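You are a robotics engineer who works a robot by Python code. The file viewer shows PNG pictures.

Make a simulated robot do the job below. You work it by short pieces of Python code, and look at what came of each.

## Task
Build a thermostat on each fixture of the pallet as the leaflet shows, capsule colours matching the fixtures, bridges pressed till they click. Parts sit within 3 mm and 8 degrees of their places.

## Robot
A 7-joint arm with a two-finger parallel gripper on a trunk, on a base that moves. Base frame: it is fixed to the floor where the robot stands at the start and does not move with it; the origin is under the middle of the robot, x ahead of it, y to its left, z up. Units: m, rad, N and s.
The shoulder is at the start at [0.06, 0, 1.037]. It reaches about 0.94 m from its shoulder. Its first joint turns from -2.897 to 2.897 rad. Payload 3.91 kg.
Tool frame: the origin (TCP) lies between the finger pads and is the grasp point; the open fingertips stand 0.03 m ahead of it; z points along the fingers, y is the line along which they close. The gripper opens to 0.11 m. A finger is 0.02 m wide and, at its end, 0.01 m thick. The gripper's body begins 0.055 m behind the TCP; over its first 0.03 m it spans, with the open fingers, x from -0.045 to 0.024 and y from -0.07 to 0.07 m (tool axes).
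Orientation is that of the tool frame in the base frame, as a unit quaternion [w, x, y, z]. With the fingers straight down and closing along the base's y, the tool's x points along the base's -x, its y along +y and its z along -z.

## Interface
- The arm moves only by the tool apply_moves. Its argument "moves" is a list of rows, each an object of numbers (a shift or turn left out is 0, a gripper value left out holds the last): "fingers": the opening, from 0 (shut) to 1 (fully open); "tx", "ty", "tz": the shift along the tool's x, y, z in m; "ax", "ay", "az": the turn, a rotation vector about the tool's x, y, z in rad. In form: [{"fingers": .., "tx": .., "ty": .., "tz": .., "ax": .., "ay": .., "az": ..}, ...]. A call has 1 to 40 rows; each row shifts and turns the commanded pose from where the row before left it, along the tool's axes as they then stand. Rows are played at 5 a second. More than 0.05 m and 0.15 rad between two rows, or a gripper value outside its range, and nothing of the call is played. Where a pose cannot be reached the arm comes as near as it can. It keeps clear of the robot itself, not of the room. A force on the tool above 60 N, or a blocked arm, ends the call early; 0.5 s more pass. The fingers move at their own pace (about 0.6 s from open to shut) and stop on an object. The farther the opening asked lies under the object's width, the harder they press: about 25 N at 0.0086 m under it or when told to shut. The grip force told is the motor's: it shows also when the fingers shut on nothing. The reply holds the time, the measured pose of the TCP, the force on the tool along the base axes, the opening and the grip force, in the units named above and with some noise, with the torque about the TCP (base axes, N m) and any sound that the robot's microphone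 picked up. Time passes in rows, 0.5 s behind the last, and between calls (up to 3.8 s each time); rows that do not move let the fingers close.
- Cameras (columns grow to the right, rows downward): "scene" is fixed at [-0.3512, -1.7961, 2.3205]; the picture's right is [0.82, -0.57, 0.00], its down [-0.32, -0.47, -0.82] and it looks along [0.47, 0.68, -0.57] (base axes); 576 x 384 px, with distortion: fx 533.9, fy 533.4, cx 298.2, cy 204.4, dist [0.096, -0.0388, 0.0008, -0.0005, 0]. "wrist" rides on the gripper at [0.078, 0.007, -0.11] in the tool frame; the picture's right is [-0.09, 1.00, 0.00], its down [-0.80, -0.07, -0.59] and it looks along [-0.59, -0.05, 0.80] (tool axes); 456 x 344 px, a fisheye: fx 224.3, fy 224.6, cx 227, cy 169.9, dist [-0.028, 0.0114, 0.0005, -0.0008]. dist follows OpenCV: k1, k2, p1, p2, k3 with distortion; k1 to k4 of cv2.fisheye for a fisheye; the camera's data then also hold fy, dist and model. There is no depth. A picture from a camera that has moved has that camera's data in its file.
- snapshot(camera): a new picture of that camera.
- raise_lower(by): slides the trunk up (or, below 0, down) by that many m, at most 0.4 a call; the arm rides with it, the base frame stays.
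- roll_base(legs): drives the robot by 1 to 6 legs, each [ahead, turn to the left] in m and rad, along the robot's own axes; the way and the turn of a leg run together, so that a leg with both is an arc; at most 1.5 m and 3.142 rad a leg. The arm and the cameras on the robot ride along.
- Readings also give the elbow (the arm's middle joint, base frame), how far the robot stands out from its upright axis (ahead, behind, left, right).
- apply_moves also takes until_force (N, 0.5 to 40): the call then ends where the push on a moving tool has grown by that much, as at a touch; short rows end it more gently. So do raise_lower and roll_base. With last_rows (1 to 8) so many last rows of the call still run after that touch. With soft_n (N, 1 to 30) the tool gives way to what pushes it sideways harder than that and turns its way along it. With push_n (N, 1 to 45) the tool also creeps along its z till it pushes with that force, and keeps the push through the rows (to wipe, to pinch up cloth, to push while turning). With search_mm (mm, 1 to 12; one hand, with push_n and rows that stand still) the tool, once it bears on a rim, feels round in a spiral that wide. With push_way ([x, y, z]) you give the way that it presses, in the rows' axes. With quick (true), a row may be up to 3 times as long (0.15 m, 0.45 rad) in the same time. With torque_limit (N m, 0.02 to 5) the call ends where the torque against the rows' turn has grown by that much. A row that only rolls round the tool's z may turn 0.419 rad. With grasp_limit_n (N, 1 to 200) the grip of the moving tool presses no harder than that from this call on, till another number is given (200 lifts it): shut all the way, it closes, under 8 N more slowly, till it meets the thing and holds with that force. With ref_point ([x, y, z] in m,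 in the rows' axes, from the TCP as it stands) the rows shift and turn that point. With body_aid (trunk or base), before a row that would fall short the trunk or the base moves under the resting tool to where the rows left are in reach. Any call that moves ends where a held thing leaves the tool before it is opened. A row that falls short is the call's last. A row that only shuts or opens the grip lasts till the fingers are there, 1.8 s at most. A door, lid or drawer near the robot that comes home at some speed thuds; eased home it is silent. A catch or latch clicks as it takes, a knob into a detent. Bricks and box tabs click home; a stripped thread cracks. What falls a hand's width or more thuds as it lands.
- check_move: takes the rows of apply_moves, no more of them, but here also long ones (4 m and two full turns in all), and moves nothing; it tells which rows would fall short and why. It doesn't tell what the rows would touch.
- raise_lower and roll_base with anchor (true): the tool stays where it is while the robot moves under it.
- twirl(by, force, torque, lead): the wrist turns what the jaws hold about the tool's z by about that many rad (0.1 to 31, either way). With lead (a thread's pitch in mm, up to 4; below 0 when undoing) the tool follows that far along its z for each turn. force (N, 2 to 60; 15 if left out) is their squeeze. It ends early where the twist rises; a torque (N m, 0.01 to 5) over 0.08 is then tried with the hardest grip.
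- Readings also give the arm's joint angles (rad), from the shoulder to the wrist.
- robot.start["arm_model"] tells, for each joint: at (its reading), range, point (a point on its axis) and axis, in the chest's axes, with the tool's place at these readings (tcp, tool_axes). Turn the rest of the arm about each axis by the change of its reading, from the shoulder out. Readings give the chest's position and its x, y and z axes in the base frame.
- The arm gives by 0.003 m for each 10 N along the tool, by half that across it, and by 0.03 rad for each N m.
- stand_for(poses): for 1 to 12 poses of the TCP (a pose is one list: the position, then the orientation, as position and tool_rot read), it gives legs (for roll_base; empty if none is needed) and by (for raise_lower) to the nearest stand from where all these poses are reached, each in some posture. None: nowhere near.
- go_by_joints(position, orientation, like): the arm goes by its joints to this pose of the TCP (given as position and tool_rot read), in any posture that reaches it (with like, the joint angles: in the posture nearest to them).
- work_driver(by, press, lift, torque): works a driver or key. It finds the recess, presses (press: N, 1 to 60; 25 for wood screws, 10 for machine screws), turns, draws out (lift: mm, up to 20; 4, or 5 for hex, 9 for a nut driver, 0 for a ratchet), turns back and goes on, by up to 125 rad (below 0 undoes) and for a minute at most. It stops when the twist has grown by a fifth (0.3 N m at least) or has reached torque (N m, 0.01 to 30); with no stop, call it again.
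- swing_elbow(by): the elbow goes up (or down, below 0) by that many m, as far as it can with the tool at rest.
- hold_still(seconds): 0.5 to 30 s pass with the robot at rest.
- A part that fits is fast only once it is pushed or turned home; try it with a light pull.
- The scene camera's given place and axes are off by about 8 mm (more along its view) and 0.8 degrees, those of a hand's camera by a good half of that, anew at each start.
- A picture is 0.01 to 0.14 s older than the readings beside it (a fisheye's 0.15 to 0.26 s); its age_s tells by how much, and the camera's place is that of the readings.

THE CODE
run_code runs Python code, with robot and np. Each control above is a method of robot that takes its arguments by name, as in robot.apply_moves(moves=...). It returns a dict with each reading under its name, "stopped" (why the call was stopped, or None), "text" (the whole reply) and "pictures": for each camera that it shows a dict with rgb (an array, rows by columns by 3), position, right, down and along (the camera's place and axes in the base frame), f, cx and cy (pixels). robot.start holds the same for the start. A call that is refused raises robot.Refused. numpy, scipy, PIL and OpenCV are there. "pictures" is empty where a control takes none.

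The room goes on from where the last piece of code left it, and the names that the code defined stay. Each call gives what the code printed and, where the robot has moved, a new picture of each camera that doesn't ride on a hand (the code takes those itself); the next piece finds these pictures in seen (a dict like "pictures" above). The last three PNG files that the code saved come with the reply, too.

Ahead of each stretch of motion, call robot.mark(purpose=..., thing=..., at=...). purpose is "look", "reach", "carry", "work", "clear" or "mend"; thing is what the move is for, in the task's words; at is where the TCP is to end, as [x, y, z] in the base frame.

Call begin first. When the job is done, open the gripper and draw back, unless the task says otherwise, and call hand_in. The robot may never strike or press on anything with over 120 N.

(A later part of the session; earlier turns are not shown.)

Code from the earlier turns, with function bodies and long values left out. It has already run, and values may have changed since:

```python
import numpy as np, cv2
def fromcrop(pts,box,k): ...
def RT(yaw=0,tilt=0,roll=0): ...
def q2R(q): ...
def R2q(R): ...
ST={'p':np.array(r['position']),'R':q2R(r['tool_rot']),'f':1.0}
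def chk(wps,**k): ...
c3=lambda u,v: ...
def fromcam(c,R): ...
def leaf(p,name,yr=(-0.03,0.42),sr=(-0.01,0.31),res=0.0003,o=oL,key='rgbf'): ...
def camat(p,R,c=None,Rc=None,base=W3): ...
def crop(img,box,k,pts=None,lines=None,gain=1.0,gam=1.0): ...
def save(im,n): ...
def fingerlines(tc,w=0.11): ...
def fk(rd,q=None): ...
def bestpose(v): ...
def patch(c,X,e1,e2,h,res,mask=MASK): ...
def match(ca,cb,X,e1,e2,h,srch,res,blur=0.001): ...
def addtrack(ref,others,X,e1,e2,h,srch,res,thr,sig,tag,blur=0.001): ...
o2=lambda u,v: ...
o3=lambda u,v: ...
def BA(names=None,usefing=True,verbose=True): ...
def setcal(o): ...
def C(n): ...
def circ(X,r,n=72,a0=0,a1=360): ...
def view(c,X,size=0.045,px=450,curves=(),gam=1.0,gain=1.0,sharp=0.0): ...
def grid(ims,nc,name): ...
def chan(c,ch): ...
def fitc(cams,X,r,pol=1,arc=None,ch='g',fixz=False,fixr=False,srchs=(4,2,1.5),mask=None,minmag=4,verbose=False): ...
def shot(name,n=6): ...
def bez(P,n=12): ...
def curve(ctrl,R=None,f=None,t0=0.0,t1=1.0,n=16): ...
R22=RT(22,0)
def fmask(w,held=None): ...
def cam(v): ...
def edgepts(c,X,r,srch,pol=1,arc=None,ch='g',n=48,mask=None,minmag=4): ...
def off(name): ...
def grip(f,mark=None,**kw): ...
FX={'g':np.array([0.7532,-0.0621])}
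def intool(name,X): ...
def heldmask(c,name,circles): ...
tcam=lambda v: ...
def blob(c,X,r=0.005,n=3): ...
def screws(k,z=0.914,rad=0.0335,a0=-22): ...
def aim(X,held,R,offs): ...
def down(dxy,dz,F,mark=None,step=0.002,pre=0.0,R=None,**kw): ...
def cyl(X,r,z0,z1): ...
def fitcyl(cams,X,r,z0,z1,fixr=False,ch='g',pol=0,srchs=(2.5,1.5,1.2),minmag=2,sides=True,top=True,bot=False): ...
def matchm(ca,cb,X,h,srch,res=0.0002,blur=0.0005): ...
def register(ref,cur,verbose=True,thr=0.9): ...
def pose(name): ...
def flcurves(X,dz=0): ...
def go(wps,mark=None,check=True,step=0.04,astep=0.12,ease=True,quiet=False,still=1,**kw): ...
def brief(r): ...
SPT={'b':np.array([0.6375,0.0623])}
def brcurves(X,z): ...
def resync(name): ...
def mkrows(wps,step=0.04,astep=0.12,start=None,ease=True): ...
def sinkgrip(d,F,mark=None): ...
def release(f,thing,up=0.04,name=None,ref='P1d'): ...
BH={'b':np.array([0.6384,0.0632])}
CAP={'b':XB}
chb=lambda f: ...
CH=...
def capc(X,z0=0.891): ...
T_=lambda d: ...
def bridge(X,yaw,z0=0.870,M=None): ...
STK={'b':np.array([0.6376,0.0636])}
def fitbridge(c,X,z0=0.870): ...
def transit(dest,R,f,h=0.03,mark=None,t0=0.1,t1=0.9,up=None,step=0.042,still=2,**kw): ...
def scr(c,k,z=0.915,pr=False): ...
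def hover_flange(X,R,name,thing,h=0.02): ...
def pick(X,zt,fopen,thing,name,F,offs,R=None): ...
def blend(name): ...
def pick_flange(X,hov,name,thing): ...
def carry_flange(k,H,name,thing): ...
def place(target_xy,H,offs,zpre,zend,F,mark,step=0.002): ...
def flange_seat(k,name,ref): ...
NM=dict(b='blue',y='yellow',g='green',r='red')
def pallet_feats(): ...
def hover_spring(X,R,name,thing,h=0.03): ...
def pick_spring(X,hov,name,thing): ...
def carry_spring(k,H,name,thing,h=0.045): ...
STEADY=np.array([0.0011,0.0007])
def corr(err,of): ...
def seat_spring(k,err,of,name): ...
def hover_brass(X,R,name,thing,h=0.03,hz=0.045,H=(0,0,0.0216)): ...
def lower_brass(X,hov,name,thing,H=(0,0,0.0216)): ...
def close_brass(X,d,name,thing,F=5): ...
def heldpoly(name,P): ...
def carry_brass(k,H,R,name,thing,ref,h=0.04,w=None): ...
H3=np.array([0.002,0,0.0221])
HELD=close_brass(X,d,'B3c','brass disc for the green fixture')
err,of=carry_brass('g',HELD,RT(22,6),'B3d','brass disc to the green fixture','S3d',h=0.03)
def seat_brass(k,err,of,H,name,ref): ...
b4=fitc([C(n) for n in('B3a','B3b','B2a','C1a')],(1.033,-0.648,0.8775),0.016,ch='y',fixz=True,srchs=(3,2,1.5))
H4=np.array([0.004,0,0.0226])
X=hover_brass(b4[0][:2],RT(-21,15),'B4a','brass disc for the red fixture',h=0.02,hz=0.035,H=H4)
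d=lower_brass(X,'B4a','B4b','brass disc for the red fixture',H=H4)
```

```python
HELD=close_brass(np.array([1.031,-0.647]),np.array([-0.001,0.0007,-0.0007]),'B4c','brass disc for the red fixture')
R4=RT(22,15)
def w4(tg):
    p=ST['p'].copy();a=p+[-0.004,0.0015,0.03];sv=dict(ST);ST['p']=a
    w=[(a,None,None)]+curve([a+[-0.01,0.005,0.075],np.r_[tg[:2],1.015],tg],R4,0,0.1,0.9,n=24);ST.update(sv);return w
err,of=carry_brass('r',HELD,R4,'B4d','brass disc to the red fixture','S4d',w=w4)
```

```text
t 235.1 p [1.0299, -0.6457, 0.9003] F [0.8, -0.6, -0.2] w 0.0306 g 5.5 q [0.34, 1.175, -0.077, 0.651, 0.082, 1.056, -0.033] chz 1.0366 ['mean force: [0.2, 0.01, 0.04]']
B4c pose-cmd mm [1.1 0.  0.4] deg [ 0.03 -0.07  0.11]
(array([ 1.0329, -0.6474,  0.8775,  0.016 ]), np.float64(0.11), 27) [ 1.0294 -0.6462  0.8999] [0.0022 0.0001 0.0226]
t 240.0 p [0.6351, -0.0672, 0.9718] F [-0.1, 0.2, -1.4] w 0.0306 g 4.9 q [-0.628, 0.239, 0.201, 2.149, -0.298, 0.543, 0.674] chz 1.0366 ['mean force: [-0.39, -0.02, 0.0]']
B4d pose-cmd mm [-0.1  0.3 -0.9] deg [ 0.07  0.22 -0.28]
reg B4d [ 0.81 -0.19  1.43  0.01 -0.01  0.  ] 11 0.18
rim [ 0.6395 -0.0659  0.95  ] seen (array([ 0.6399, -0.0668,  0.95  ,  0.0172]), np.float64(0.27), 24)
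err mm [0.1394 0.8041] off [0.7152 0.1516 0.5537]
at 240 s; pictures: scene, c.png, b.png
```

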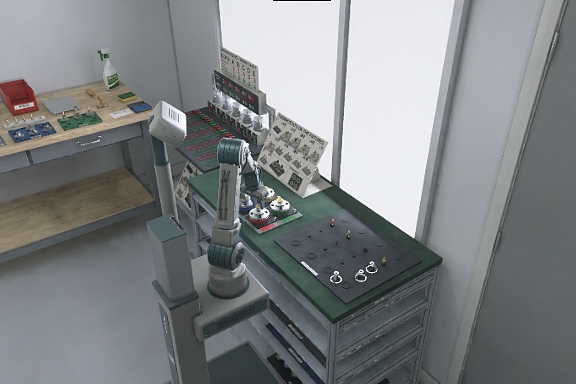

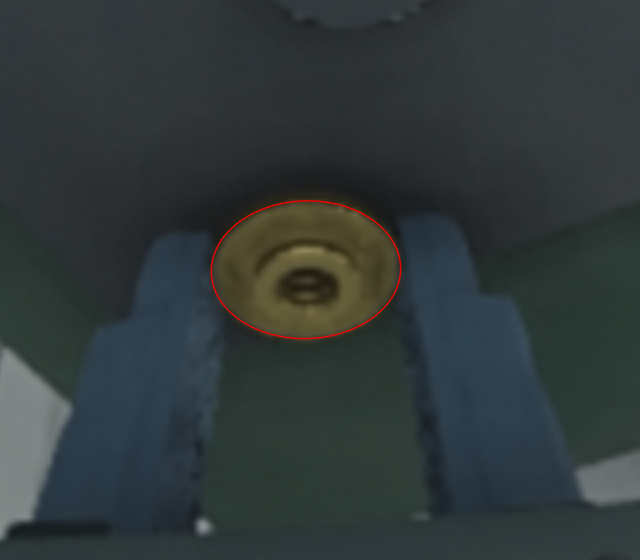

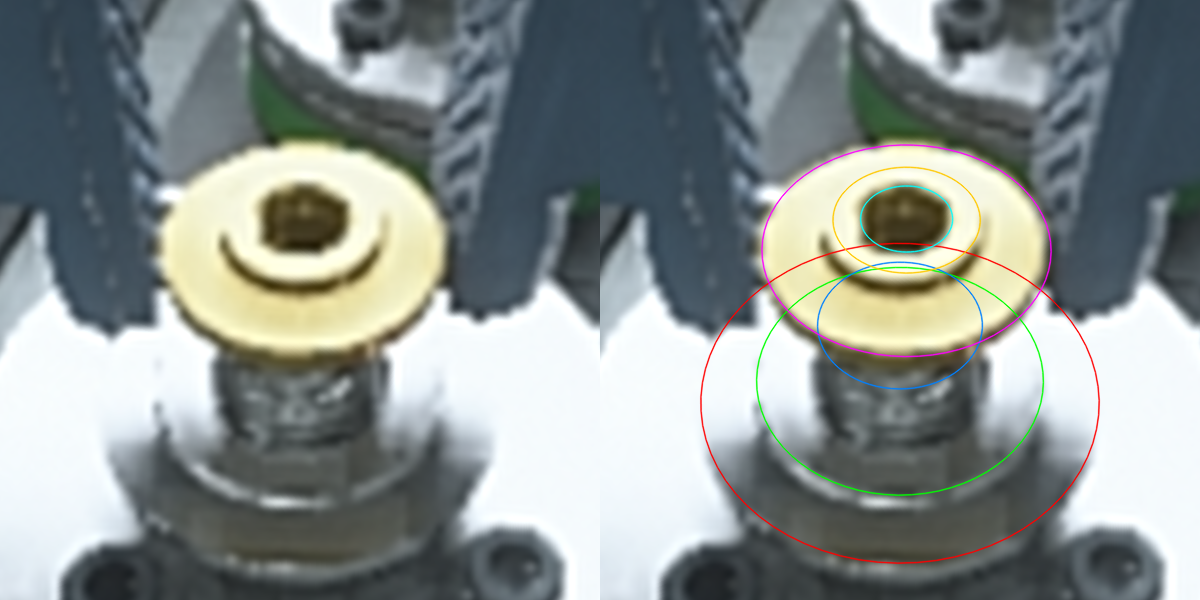

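```python
seat_brass('r',np.array([0.0007,0.0005]),of,HELD,'B4e','S4d')
for k,X,ns in (('y',(0.9015,-0.619),('C1a','F4a','B3a','F4b')),('g',(0.891,-0.399),('B1a','C1a','F4a','R1a','F1c')),('r',(0.886,-0.289),('F1c','B1a','F3a','C1a'))):
    o=fitcyl([C(n) for n in ns],X,0.007,0.891,0.8995,ch=CH[k],pol=1,top=False,bot=True,srchs=(4,2.5,1.5));print(k,o);CAP[k]=o[0][:2].copy()
grid([view(C(n),(*CAP[k],0.895),0.03,400,sharp=0.7,curves=capc(CAP[k])[1:],gam=0.8) for k,n in(('y','B3a'),('g','F4a'),('r','F3a'))],3,'a.png')
```

```text
t 242.2 p [0.6364, -0.0663, 0.9616] F [-0.9, 0.4, 0.6] w 0.0306 g 5.1 q [-0.635, 0.26, 0.192, 2.155, -0.316, 0.515, 0.689] chz 1.0366 ['stopped in row 8: the force on the tool changed by as much as was asked; the commanded pose now lies on the ro']
[ 0.636  -0.0673  0.9611] 0.9606652271026029
t 243.7 p [0.6382, -0.0649, 1.0002] F [-0.2, -0.1, 0.1] w 0.0448 g 0.1 q [-0.609, 0.194, 0.218, 2.105, -0.255, 0.625, 0.623] chz 1.0366 []
B4e pose-cmd mm [ 2.7  1.8 -0.8] deg [ 0.06  0.22 -0.25]
reg B4e [-0.75 -0.61  0.75 -0.    0.01 -0.01] 13 0.14
rim (array([ 0.6409, -0.066 ,  0.939 ,  0.0157]), np.float64(0.17), 48) hole (array([ 0.6412, -0.066 ,  0.9435,  0.0051]), np.float64(0.18), 48) [ 1.3 -0.4]
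y (array([ 0.9009, -0.6187,  0.0067]), np.float64(0.21), 180)
g (array([ 0.8918, -0.4001,  0.0063]), np.float64(0.29), 211)
r (array([ 0.8881, -0.2897,  0.0066]), np.float64(0.37), 156)
at 244 s; pictures: scene, b.png, a.png
```

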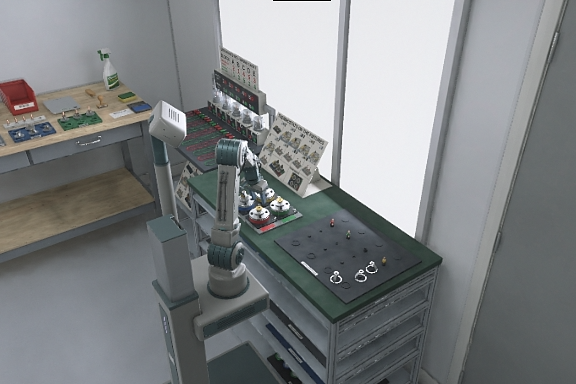

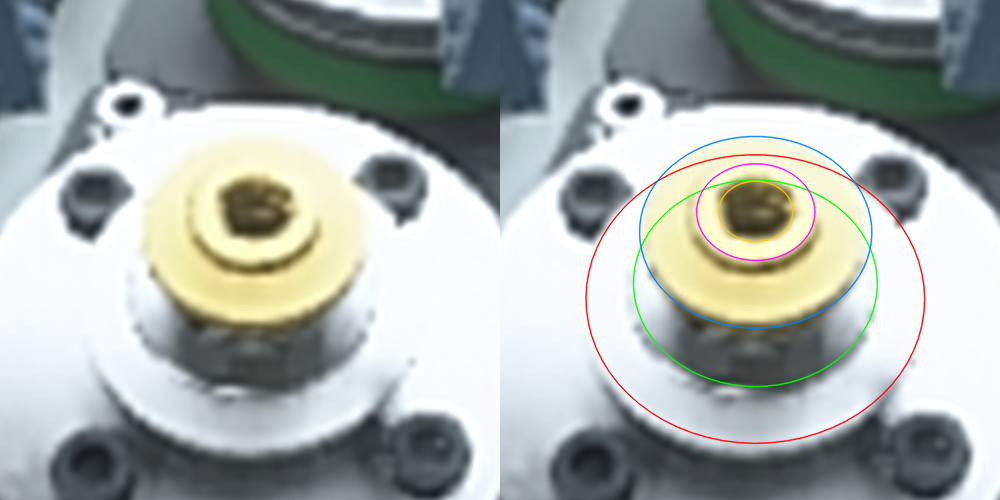

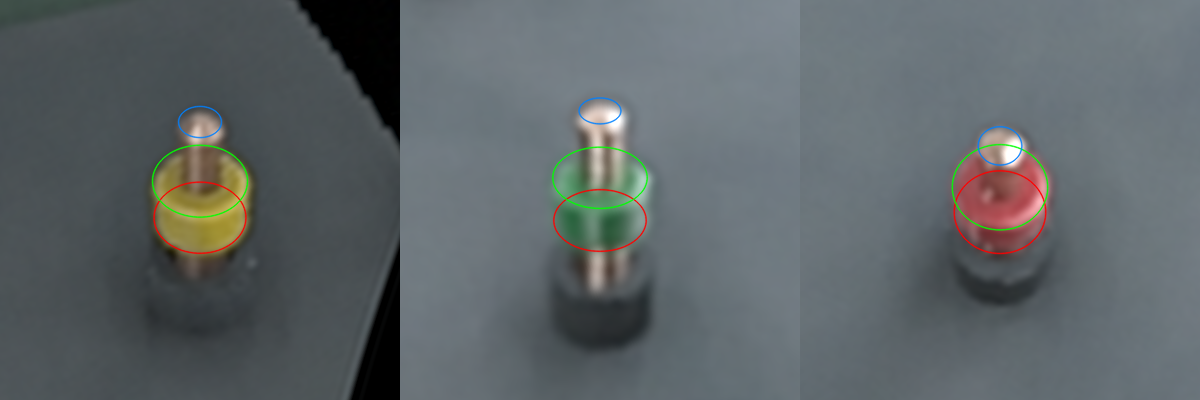

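```python
def reach_capsule(k,tag,h=0.03):
    X=CAP[k];thing='%s capsule'%NM[k]
    transit((*(X-[0.0012,0.0004]),0.953),R22,0.27,h=h,mark=('reach',thing,(*X,0.9205)))
    c=shot(tag+'a');o=fitcyl([c],X,0.007,0.891,0.8995,ch=CH[k],pol=1,top=False,bot=True);print(o);assert np.linalg.norm(o[0][:2]-X)<0.003
    X=o[0][:2];tg=np.array([*X,0.9205])-blend(tag+'a')
    go(curve([np.r_[tg[:2],0.94],tg],None,0.23,t1=0.6),None,step=0.016,still=1)
    c=shot(tag+'b',4);o=fitcyl([c],X,0.007,0.891,0.8995,ch=CH[k],pol=1,top=False,bot=True);hh=intool(tag+'b',(*o[0][:2],0.891));d=pose(tag+'b')[1]@(hh-[0,0,0.029]);print(o,hh,d*1000)
    grid([view(c,(*X,0.895),0.025,450,sharp=0.7,curves=cs,gam=0.8) for cs in([],capc(o[0])[1:])],2,'a.png')
    return o[0][:2],d
def carry_capsule(k,X,d,tag,ref,h=0.03):
    thing='%s capsule'%NM[k]
    if np.linalg.norm(d)>0.001: sinkgrip(d*np.array([0.6,0.6,0.8]),7,('reach',thing))
    else: grip(0.0,grasp_limit_n=7)
    assert 0.011<ST['r']['gripper_width']<0.016
    c=shot(tag+'c',4);H=intool(tag+'c',(*X,0.891));print('held by record',H);H[1]=0
    o=fitcyl([dict(c,mask=fmask(0.03))],X,0.007,0.891,0.8995,ch=CH[k],pol=1,top=False,bot=True,sides=False,fixr=True);H2=intool(tag+'c',(*o[0][:2],0.891));print('seen',H2)
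    H[0]=0.5*(H[0]+H2[0]+0.0003)
    tg=aim((*BH[k],0.9435+0.020+0.006),H,R22,np.array([0.001,0.0005,0.0005]))
    transit(tg,R22,0,h=h,up=0.04,mark=('carry',thing+' to the %s fixture'%NM[k],(*BH[k],0.972)),still=3)
    return (H,)+look_capsule(k,H,tag+'d',ref)
def look_capsule(k,H,name,ref):
    shot(name);heldmask(None,name,[(H,0.008),(H+[0,0,0.02],0.005)]);c=register(ref,name)
    o=fitc([c],(*BH[k],0.9385),0.0157,fixz=True,fixr=True,ch='y',srchs=(2,1.5),arc=[(-110,110)]);print('brass seen',o,'record',BH[k])
    T=(o[0][:2]+BH[k])/2
    p,R=pose(name);b=p+R@H;print('body bottom',b,'err mm',(T-b[:2])*1000,'off',(p-ST['p'])*1000)
    grid([view(c,(*BH[k],0.953),0.027,650,sharp=0.7,curves=cs,gam=0.8) for cs in([],capc(b,b[2])+brcurves(T,0.9385)[::2])],2,'b.png')
    return T-b[:2],p-ST['p']
X,d=reach_capsule('g','C2',h=0.02)
assert np.abs(d).max()<0.003
HELD,err,of=carry_capsule('g',X,d,'C2','S3d')
```

```text
t 247.0 p [0.8905, -0.4004, 0.9519] F [0.5, -0.8, -0.5] w 0.0304 g 0.1 q [0.077, 0.656, 0.044, 1.485, -0.031, 0.995, -0.417] chz 1.0366 ['mean force: [-0.44, 0.31, 0.15]']
C2a pose-cmd mm [ 0.   0.4 -0.8] deg [ 0.05 -0.35  0.13]
(array([ 0.8918, -0.3983,  0.0066]), np.float64(0.05), 45)
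t 248.1 p [0.8911, -0.3993, 0.9205] F [0.2, 0.4, 0.3] w 0.0251 g 0.0 q [0.073, 0.7, 0.044, 1.506, -0.035, 0.932, -0.412] chz 1.0366 []
C2b pose-cmd mm [ 0.8 -0.1 -0.5] deg [ 0.04 -0.32  0.17]
(array([ 0.8908, -0.3999,  0.0064]), np.float64(0.04), 45) [ 0.0017 -0.0005  0.0298] [-1.3982 -1.1259 -0.7637]
t 249.7 p [0.8916, -0.3992, 0.92] F [0.2, -0.3, 0.2] w 0.0126 g 6.4 q [0.075, 0.7, 0.042, 1.508, -0.035, 0.929, -0.412] chz 1.0366 ['mean force: [-0.02, -0.01, 0.1]']
C2c pose-cmd mm [ 1.7 -0.3 -1. ] deg [ 0.01 -0.32  0.11]
held by record [0.0013 0.0003 0.0287]
seen [-0.0008  0.      0.0287]
t 253.0 p [0.7548, -0.0594, 0.9986] F [0.5, 0.4, 0.1] w 0.0125 g 6.4 q [-0.511, 0.513, 0.147, 1.599, -0.082, 1.033, 0.291] chz 1.0366 ['mean force: [0.23, 0.05, -0.34]']
C2d pose-cmd mm [ 1.5  2.8 -0. ] deg [ 0.15 -0.06  0.04]
reg C2d [-0.21  0.53  0.89  0.05  0.01 -0.02] 24 0.05
brass seen (array([ 0.7543, -0.062 ,  0.9385,  0.0157]), np.float64(0.43), 27) record [ 0.7545 -0.0622]
body bottom [ 0.7548 -0.0593  0.9699] err mm [-0.3614 -2.8003] off [1.2652 3.2973 0.8786]
at 253 s; pictures: scene, a.png, b.png
```

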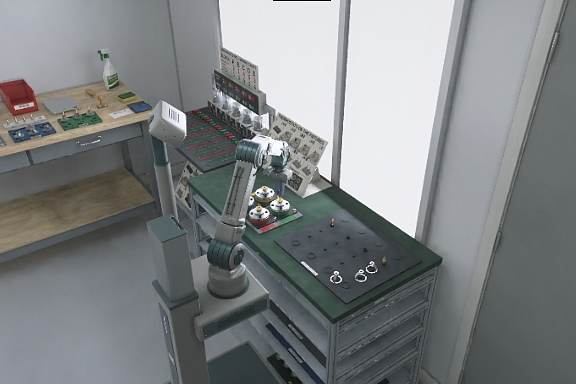

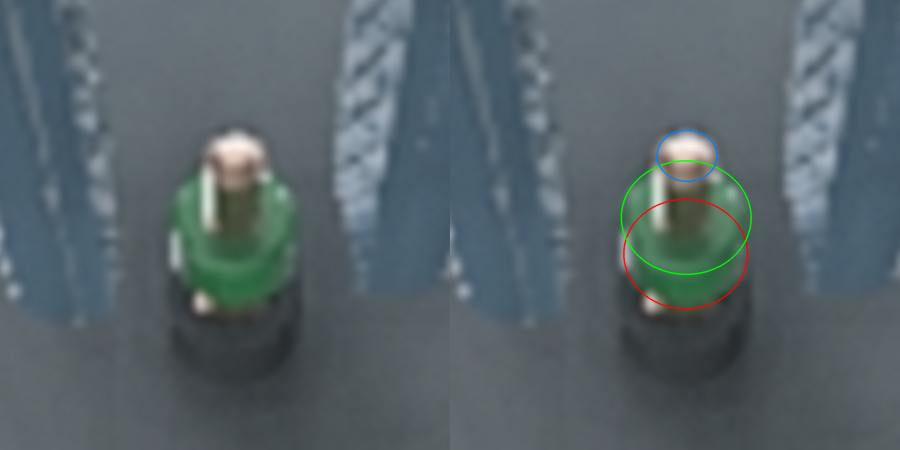

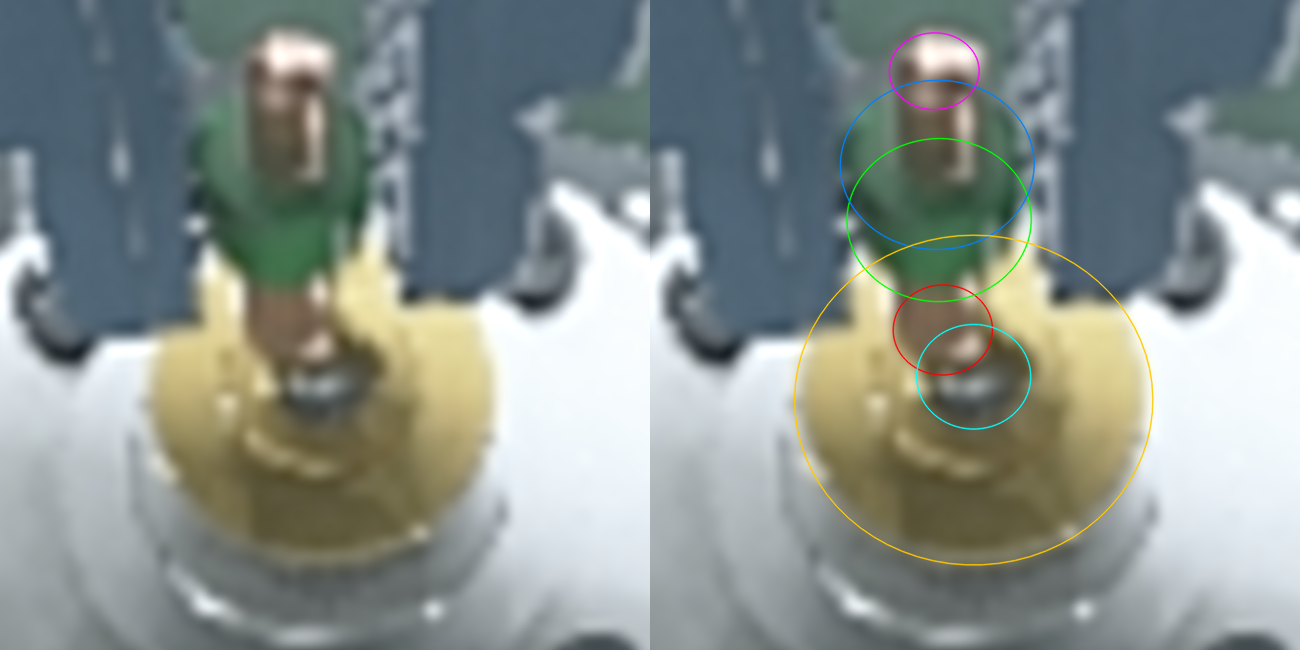

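```python
HELD[0]=-0.0002
def nudge(dxy,dz,k):
    go([(ST['p']+[dxy[0],dxy[1],-dz],None,None)],None,step=0.002,ease=False,still=2)
nudge((-0.0008,-0.0018),0.0035,'g')
err,of=look_capsule('g',HELD,'C2e','S3d')
```

```text
t 254.1 p [0.7543, -0.0626, 0.9929] F [0.3, 0.3, 0.9] w 0.0125 g 6.5 q [-0.506, 0.511, 0.147, 1.616, -0.082, 1.018, 0.286] chz 1.0366 ['mean force: [-0.25, -0.22, 0.22]']
C2e pose-cmd mm [ 1.2  1.5 -1. ] deg [ 0.15 -0.03  0.06]
reg C2e [-0.17 -0.58  0.58 -0.01  0.02 -0.03] 25 0.07
brass seen (array([ 0.7544, -0.0622,  0.9385,  0.0157]), np.float64(0.32), 22) record [ 0.7545 -0.0622]
body bottom [ 0.7543 -0.0633  0.965 ] err mm [0.1528 1.0788] off [ 1.0017  0.9148 -0.4506]
at 254 s; pictures: scene, b.png
```

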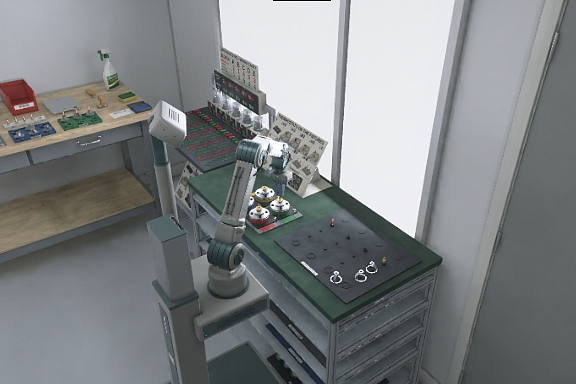

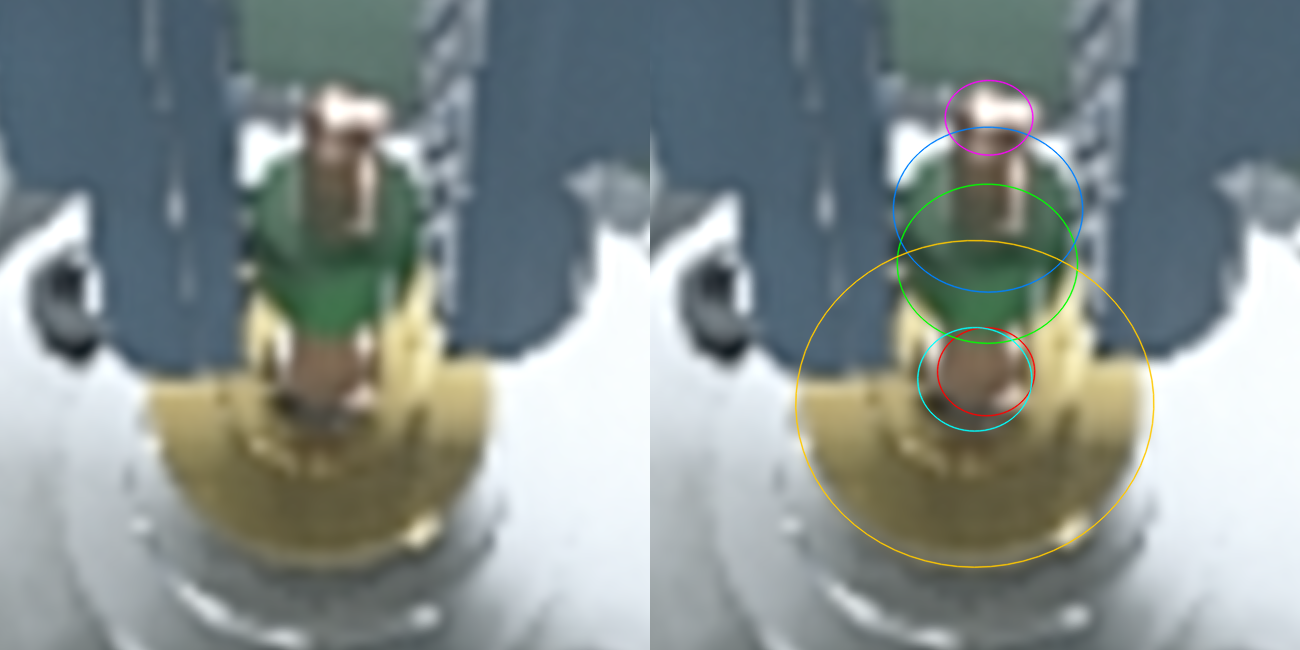

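```python
def corr(err,of): return err+0.8*(of[:2]-STEADY)
def seat_capsule(k,dxy,H,tag,ref,pre=0.0005):
    zt=0.944+H[2]
    r=down(dxy,ST['p'][2]-(zt-0.006),2.2,('carry','%s capsule into the brass disc'%NM[k],(*BH[k],zt)),pre=pre,step=0.002)
    print(ST['p'],zt);assert r['stopped'] and ST['p'][2]<zt+0.002
    c=release(0.24,'%s capsule on the %s fixture'%(NM[k],NM[k]),0.04,tag+'g',ref=ref)
    o=fitc([c],(*BH[k],0.939),0.0157,fixz=True,ch='y',srchs=(2,1.5),arc=[(-130,130)],fixr=True)
    oc=fitcyl([c],o[0][:2],0.007,0.9435,0.952,ch=CH[k] if k!='y' else 'g',pol=1 if k!='y' else 0,top=False,bot=True,srchs=(1.5,1.2));print('brass',o,'capsule',oc,((o[0][:2]-FX[k])*1000).round(1))
    STK[k]=o[0][:2].copy()
    grid([view(c,(*BH[k],0.94),0.03,550,sharp=0.7,curves=cs,gam=0.9) for cs in([],capc(o[0],0.9435)[1:]+brcurves(o[0],0.939)[:1]+flcurves(o[0][:2],0.0005)[:2])],2,'c.png')
seat_capsule('g',(0.0002,0.0005),HELD,'C2','S3d')
```

```text
t 257.3 p [0.7554, -0.0634, 0.9734] F [-0.7, -0.2, 0.5] w 0.0125 g 6.3 q [-0.508, 0.538, 0.143, 1.637, -0.087, 0.972, 0.29] chz 1.0366 ['stopped in row 14: the force on the tool changed by as much as was asked; the commanded pose now lies on the r']
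[ 0.7533 -0.0638  0.9729] 0.9727081939424562
t 259.1 p [0.7549, -0.064, 1.0128] F [-0.2, -0.5, -0.3] w 0.0267 g 0.0 q [-0.504, 0.49, 0.148, 1.59, -0.079, 1.063, 0.284] chz 1.0366 []
C2g pose-cmd mm [1.2 0.2 0.4] deg [ 0.17 -0.11  0.06]
reg C2g [ 0.12  0.53 -0.88  0.05  0.01 -0.04] 24 0.07
brass (array([ 0.7554, -0.0625,  0.939 ,  0.0157]), np.float64(0.3), 33) capsule (array([ 0.7557, -0.0625,  0.0062]), np.float64(0.05), 39) [ 2.1 -0.1]
at 259 s; pictures: scene, c.png
```

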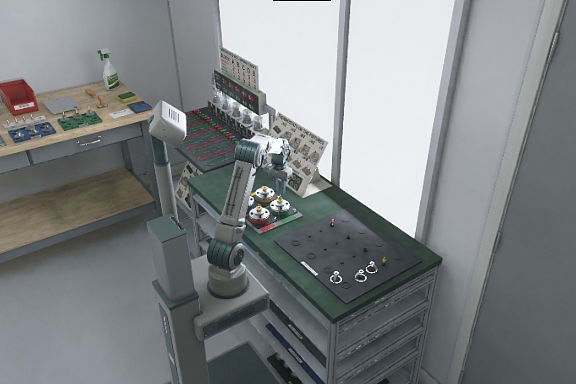

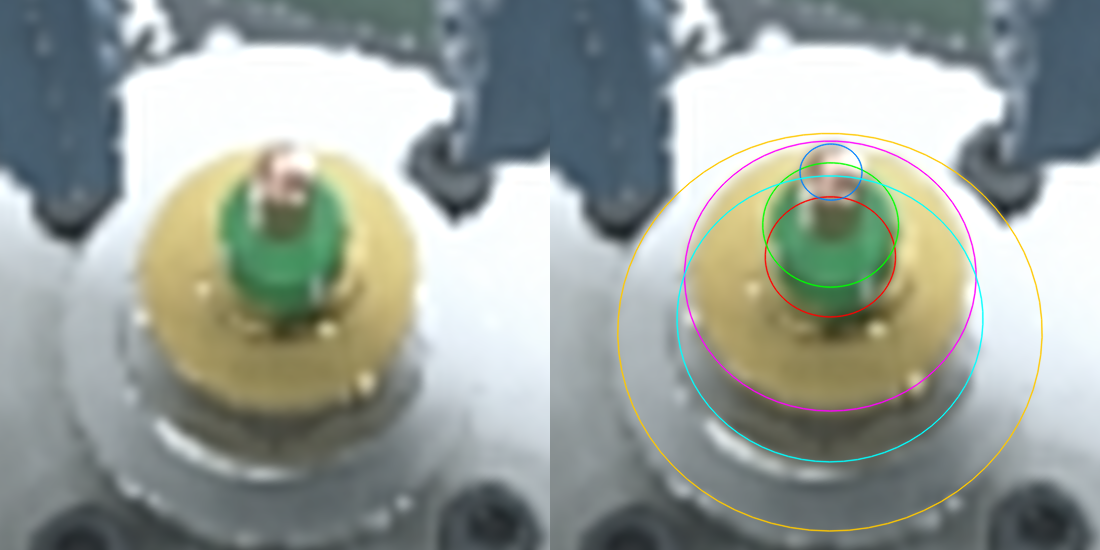

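```python
X,d=reach_capsule('y','C3',h=0.02)
assert np.abs(d).max()<0.003
HELD,err,of=carry_capsule('y',X,d,'C3','B2e',h=0.045)
```

```text
t 263.0 p [0.9006, -0.618, 0.9535] F [-0.5, 0.2, 0.5] w 0.0286 g 0.1 q [0.391, 0.819, -0.007, 1.178, 0.005, 1.145, -0.784] chz 1.0366 ['mean force: [0.25, -0.06, -0.16]']
C3a pose-cmd mm [ 1.   0.7 -0.2] deg [-0.03  0.12 -0.2 ]
(array([ 0.901 , -0.6193,  0.0069]), np.float64(0.04), 45)
t 264.1 p [0.901, -0.6184, 0.9198] F [-0.5, 0.4, 0.0] w 0.0256 g 0.1 q [0.393, 0.855, -0.007, 1.206, 0.003, 1.082, -0.784] chz 1.0366 []
C3b pose-cmd mm [ 1.   0.3 -0.4] deg [-0.03  0.12 -0.24]
(array([ 0.8993, -0.6197,  0.0065]), np.float64(0.06), 45) [0.0014 0.0004 0.0293] [-1.4911 -0.1464 -0.2657]
t 265.8 p [0.8999, -0.6199, 0.9212] F [0.3, 0.0, 0.7] w 0.0128 g 5.5 q [0.393, 0.852, -0.007, 1.211, 0.003, 1.08, -0.785] chz 1.0366 ['mean force: [0.07, 0.19, -0.07]']
C3c pose-cmd mm [1.1 0.2 0.5] deg [-0.04  0.12 -0.23]
held by record [0.0006 0.0003 0.03  ]
seen [-0.0016  0.0001  0.03  ]
t 270.7 p [0.751, 0.0652, 1.0005] F [0.6, -0.5, -0.5] w 0.0128 g 5.1 q [-0.695, 0.714, 0.159, 1.241, -0.112, 1.189, 0.471] chz 1.0366 ['mean force: [0.13, 0.15, -0.41]']
C3d pose-cmd mm [2.4 1.9 1.6] deg [ 0.23 -0.15 -0.24]
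reg C3d [-0.15 -1.07  0.58 -0.05 -0.   -0.  ] 16 0.08
brass seen (array([0.7508, 0.064 , 0.9385, 0.0157]), np.float64(0.37), 28) record [0.751  0.0639]
body bottom [0.7523 0.0642 0.9712] err mm [-1.381  -0.3089] off [2.2024 0.8037 2.2241]
at 271 s; pictures: scene, a.png, b.png
```

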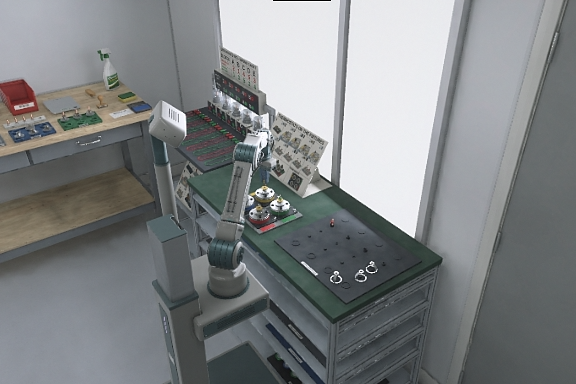

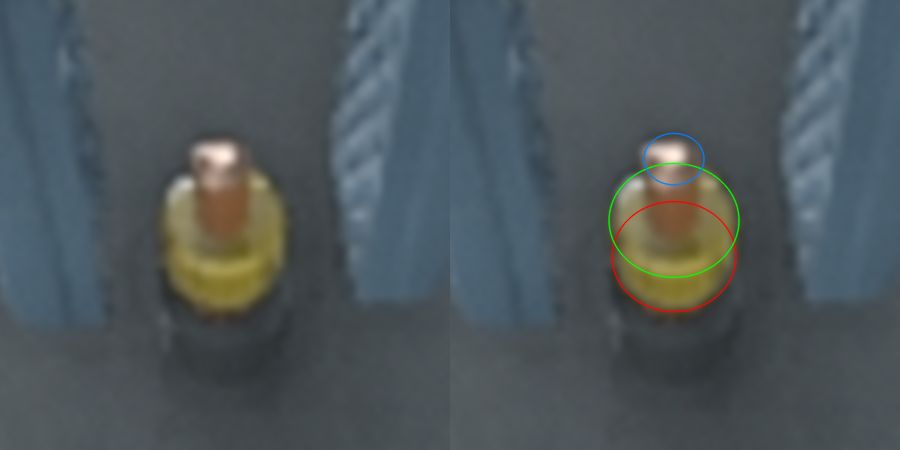

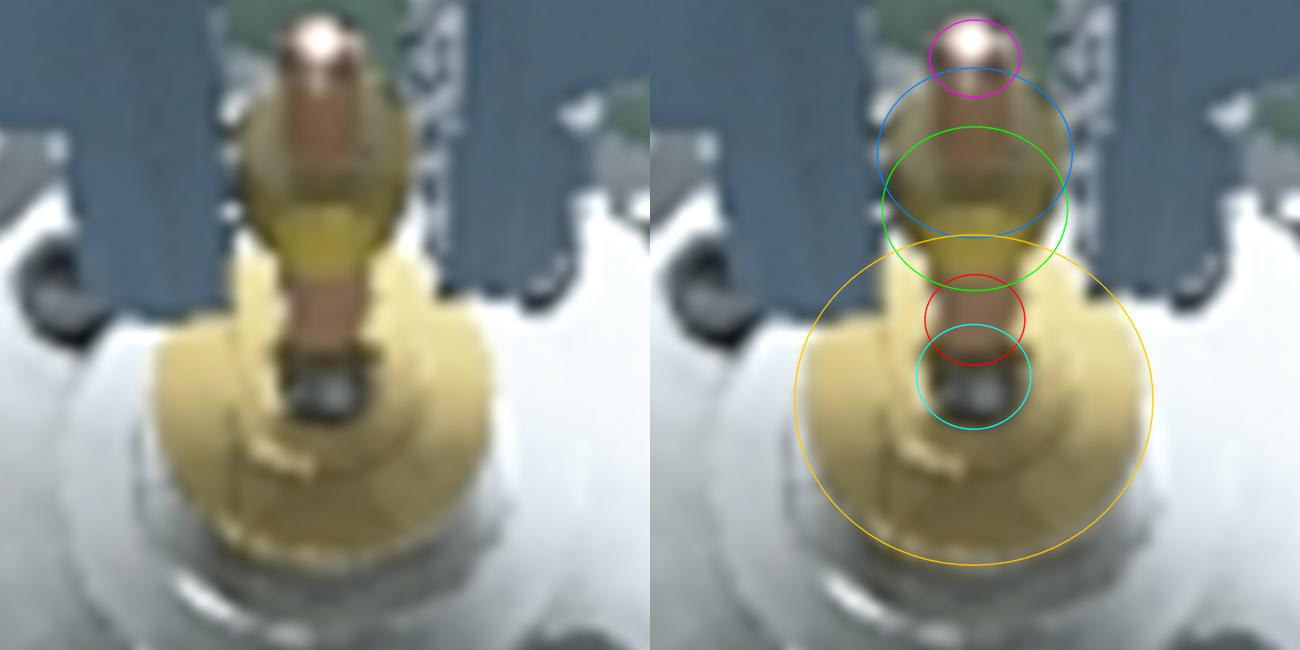

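```python
HELD[0]=-0.001
nudge((-0.0012,-0.0005),0.004,'y')
err,of=look_capsule('y',HELD,'C3e','B2e')
```

```text
t 271.8 p [0.7505, 0.0636, 0.9964] F [0.2, -0.1, -1.1] w 0.0128 g 4.9 q [-0.695, 0.716, 0.159, 1.251, -0.112, 1.178, 0.473] chz 1.0366 ['mean force: [-0.35, 0.15, -0.25]']
C3e pose-cmd mm [2.3 1.5 1. ] deg [ 0.25 -0.12 -0.26]
reg C3e [ 0.74 -0.7   0.93 -0.04 -0.01  0.02] 16 0.09
brass seen (array([0.7507, 0.064 , 0.9385, 0.0157]), np.float64(0.3), 26) record [0.751  0.0639]
body bottom [0.7524 0.064  0.967 ] err mm [-1.6078 -0.0186] off [2.9931 0.7588 1.9742]
at 272 s; pictures: scene, b.png
```

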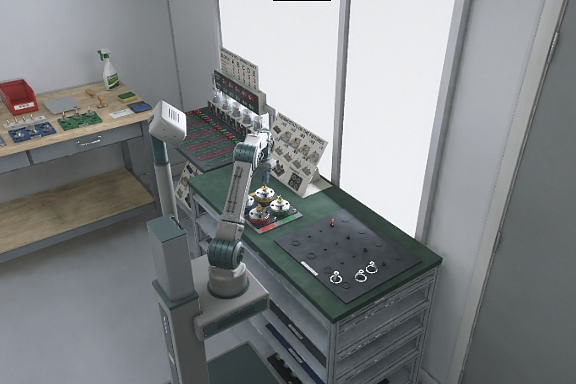

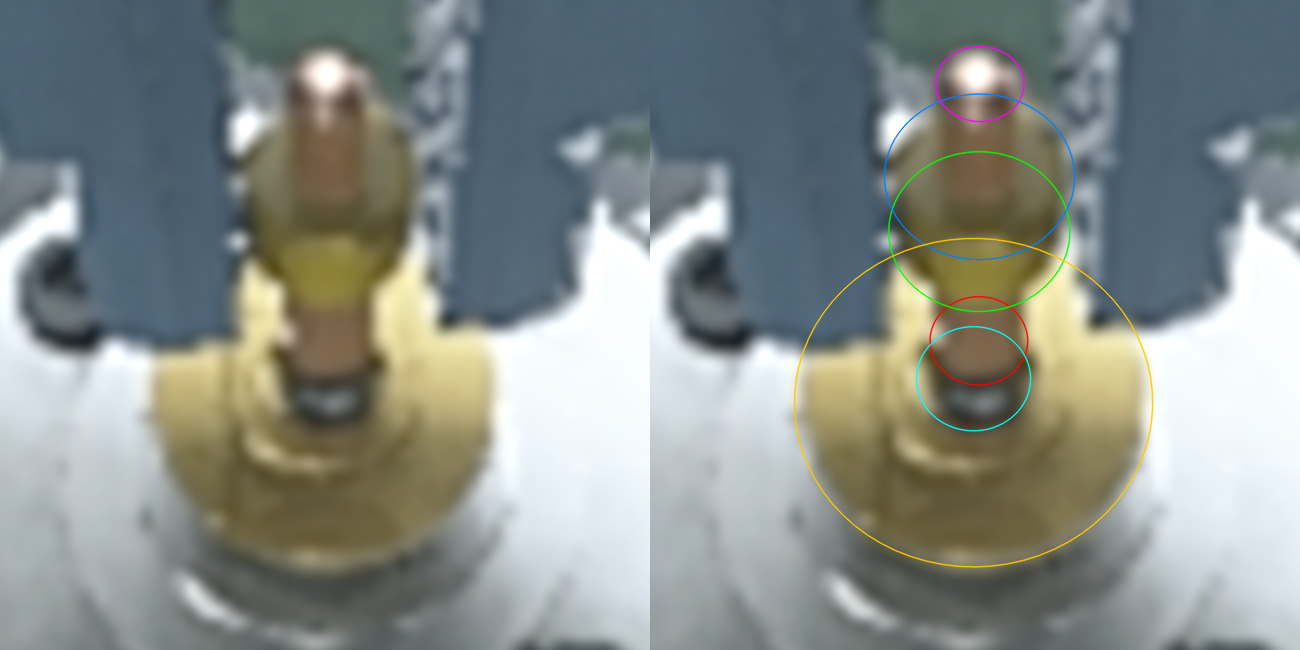

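```python
nudge((-0.0012,0.0),0.002,'y')
err,of=look_capsule('y',HELD,'C3f','B2e')
```

```text
t 272.7 p [0.7507, 0.063, 0.9932] F [0.5, -0.2, -1.1] w 0.0128 g 5.6 q [-0.695, 0.714, 0.159, 1.26, -0.112, 1.171, 0.473] chz 1.0366 ['mean force: [0.0, 0.0, -0.23]']
C3f pose-cmd mm [3.2 1.1 0.7] deg [ 0.23 -0.16 -0.22]
reg C3f [ 0.17 -0.97  1.35 -0.03 -0.   -0.01] 16 0.07
brass seen (array([0.7506, 0.064 , 0.9385, 0.0157]), np.float64(0.32), 24) record [0.751  0.0639]
body bottom [0.7516 0.0633 0.965 ] err mm [-0.8492  0.6659] off [3.3783 0.0954 2.0222]
at 273 s; pictures: scene, b.png
```

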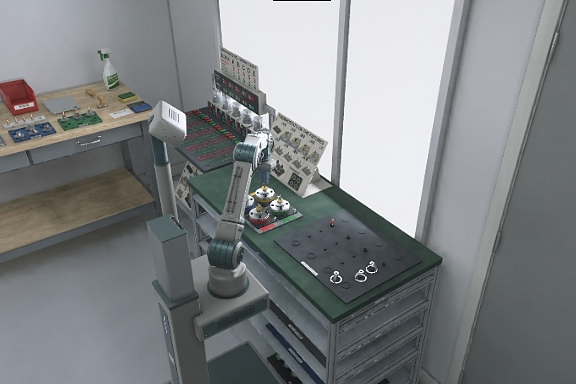

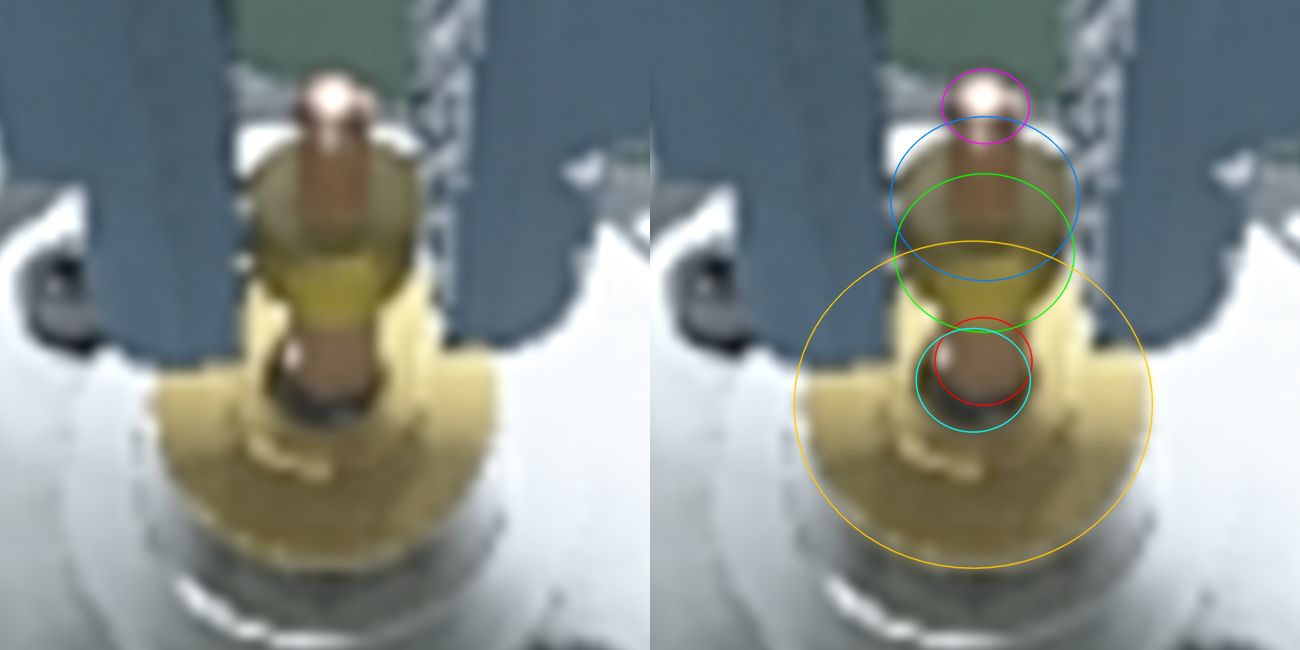

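```python
seat_capsule('y',(-0.0002,0.0002),HELD,'C3','B2e')
```

```text
t 275.9 p [0.7484, 0.0639, 0.974] F [-1.0, -0.5, -0.6] w 0.0128 g 5.0 q [-0.696, 0.731, 0.155, 1.29, -0.115, 1.124, 0.476] chz 1.0366 ['stopped in row 13: the force on the tool changed by as much as was asked; the commanded pose now lies on the r']
[0.7471 0.0629 0.9737] 0.9739826358615561
t 277.4 p [0.7495, 0.0649, 1.0125] F [0.3, -0.5, 0.0] w 0.0269 g 0.0 q [-0.696, 0.695, 0.161, 1.236, -0.108, 1.215, 0.471] chz 1.0366 []
C3g pose-cmd mm [1.9 1.4 0. ] deg [ 0.25 -0.14 -0.2 ]
reg C3g [-0.06 -1.64  1.21 -0.05 -0.02 -0.03] 16 0.11
brass (array([0.7509, 0.0632, 0.939 , 0.0157]), np.float64(0.25), 34) capsule (array([0.7491, 0.0628, 0.0065]), np.float64(0.01), 39) [ 0.7 -1.5]
at 277 s; pictures: scene, c.png
```

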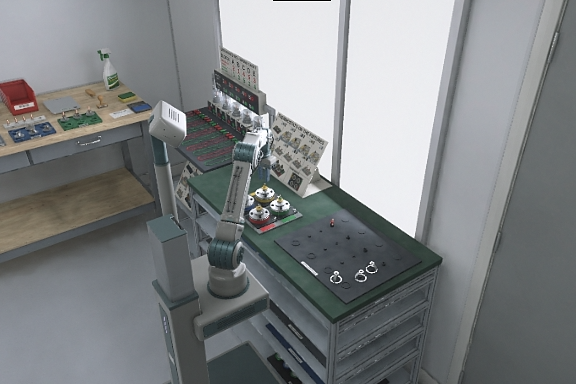

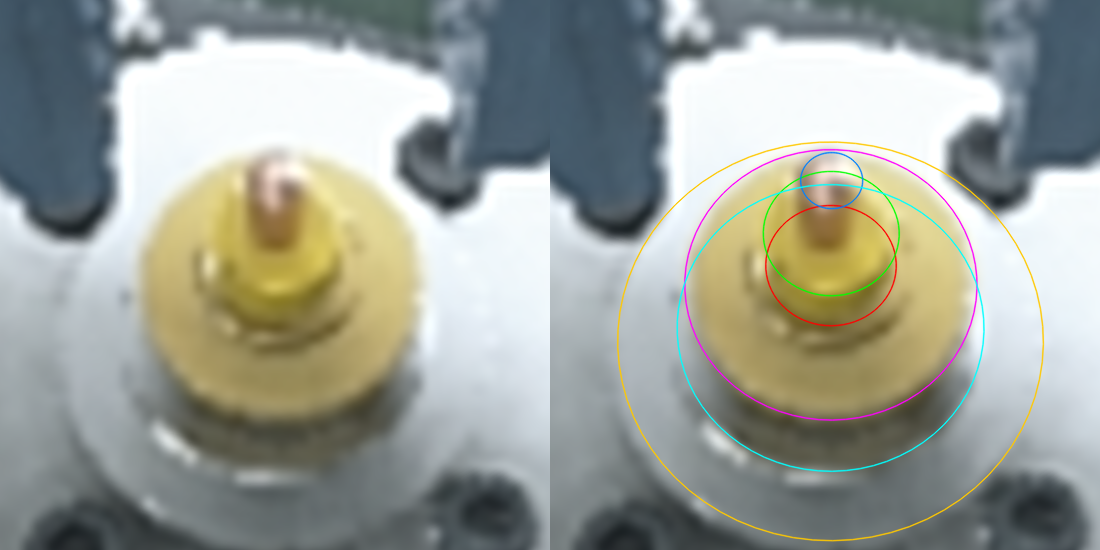

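```python
STK['y']=np.array([0.7504,0.0635])
BH['r']=BH['r']-np.array([0.0004,0.0001])
X,d=reach_capsule('r','C4',h=0.02)
assert np.abs(d).max()<0.003
HELD,err,of=carry_capsule('r',X,d,'C4','S4d',h=0.04)
```

```text
t 280.7 p [0.8868, -0.2901, 0.9535] F [-0.2, 0.3, 0.0] w 0.0299 g 0.0 q [-0.084, 0.658, 0.089, 1.48, -0.063, 1.002, -0.201] chz 1.0366 ['mean force: [-0.03, 0.13, -0.14]']
C4a pose-cmd mm [ 0.1 -0.2  0.2] deg [ 0.18 -0.31 -0.02]
(array([ 0.8871, -0.2898,  0.0064]), np.float64(0.06), 45)
t 282.2 p [0.8873, -0.2912, 0.9209] F [0.2, -0.9, -0.1] w 0.0264 g 0.1 q [-0.086, 0.703, 0.087, 1.503, -0.066, 0.934, -0.199] chz 1.0366 []
C4b pose-cmd mm [ 1.5 -0.5  0.2] deg [ 0.22 -0.26  0.04]
(array([ 0.8876, -0.2892,  0.0065]), np.float64(0.04), 45) [0.0001 0.0011 0.0295] [-0.5365  0.9722 -0.4614]
t 284.0 p [0.8864, -0.29, 0.9188] F [-0.5, 0.2, 0.2] w 0.0127 g 4.6 q [-0.087, 0.702, 0.086, 1.508, -0.068, 0.932, -0.197] chz 1.0366 ['mean force: [-0.14, 0.01, 0.05]']
C4c pose-cmd mm [ 0.5 -0.6 -0.9] deg [ 0.06 -0.2   0.  ]
held by record [-0.0009  0.0002  0.028 ]
seen [-0.0013  0.0001  0.028 ]
t 287.3 p [0.6397, -0.0674, 0.9969] F [-0.7, -0.3, -0.2] w 0.0127 g 5.0 q [-0.559, 0.3, 0.232, 1.946, -0.089, 0.901, 0.447] chz 1.0366 ['mean force: [0.0, -0.19, -0.46]']
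C4d pose-cmd mm [ 1.2  0.1 -0.4] deg [ 0.07 -0.23  0.  ]
reg C4d [-0.32  0.24  1.86  0.04 -0.   -0.07] 17 0.06
brass seen (array([ 0.641 , -0.0656,  0.9385,  0.0157]), np.float64(0.2), 24) record [ 0.6407 -0.0661]
body bottom [ 0.6407 -0.0661  0.9704] err mm [0.1072 0.2867] off [0.9263 0.379  1.4224]
at 287 s; pictures: scene, a.png, b.png
```

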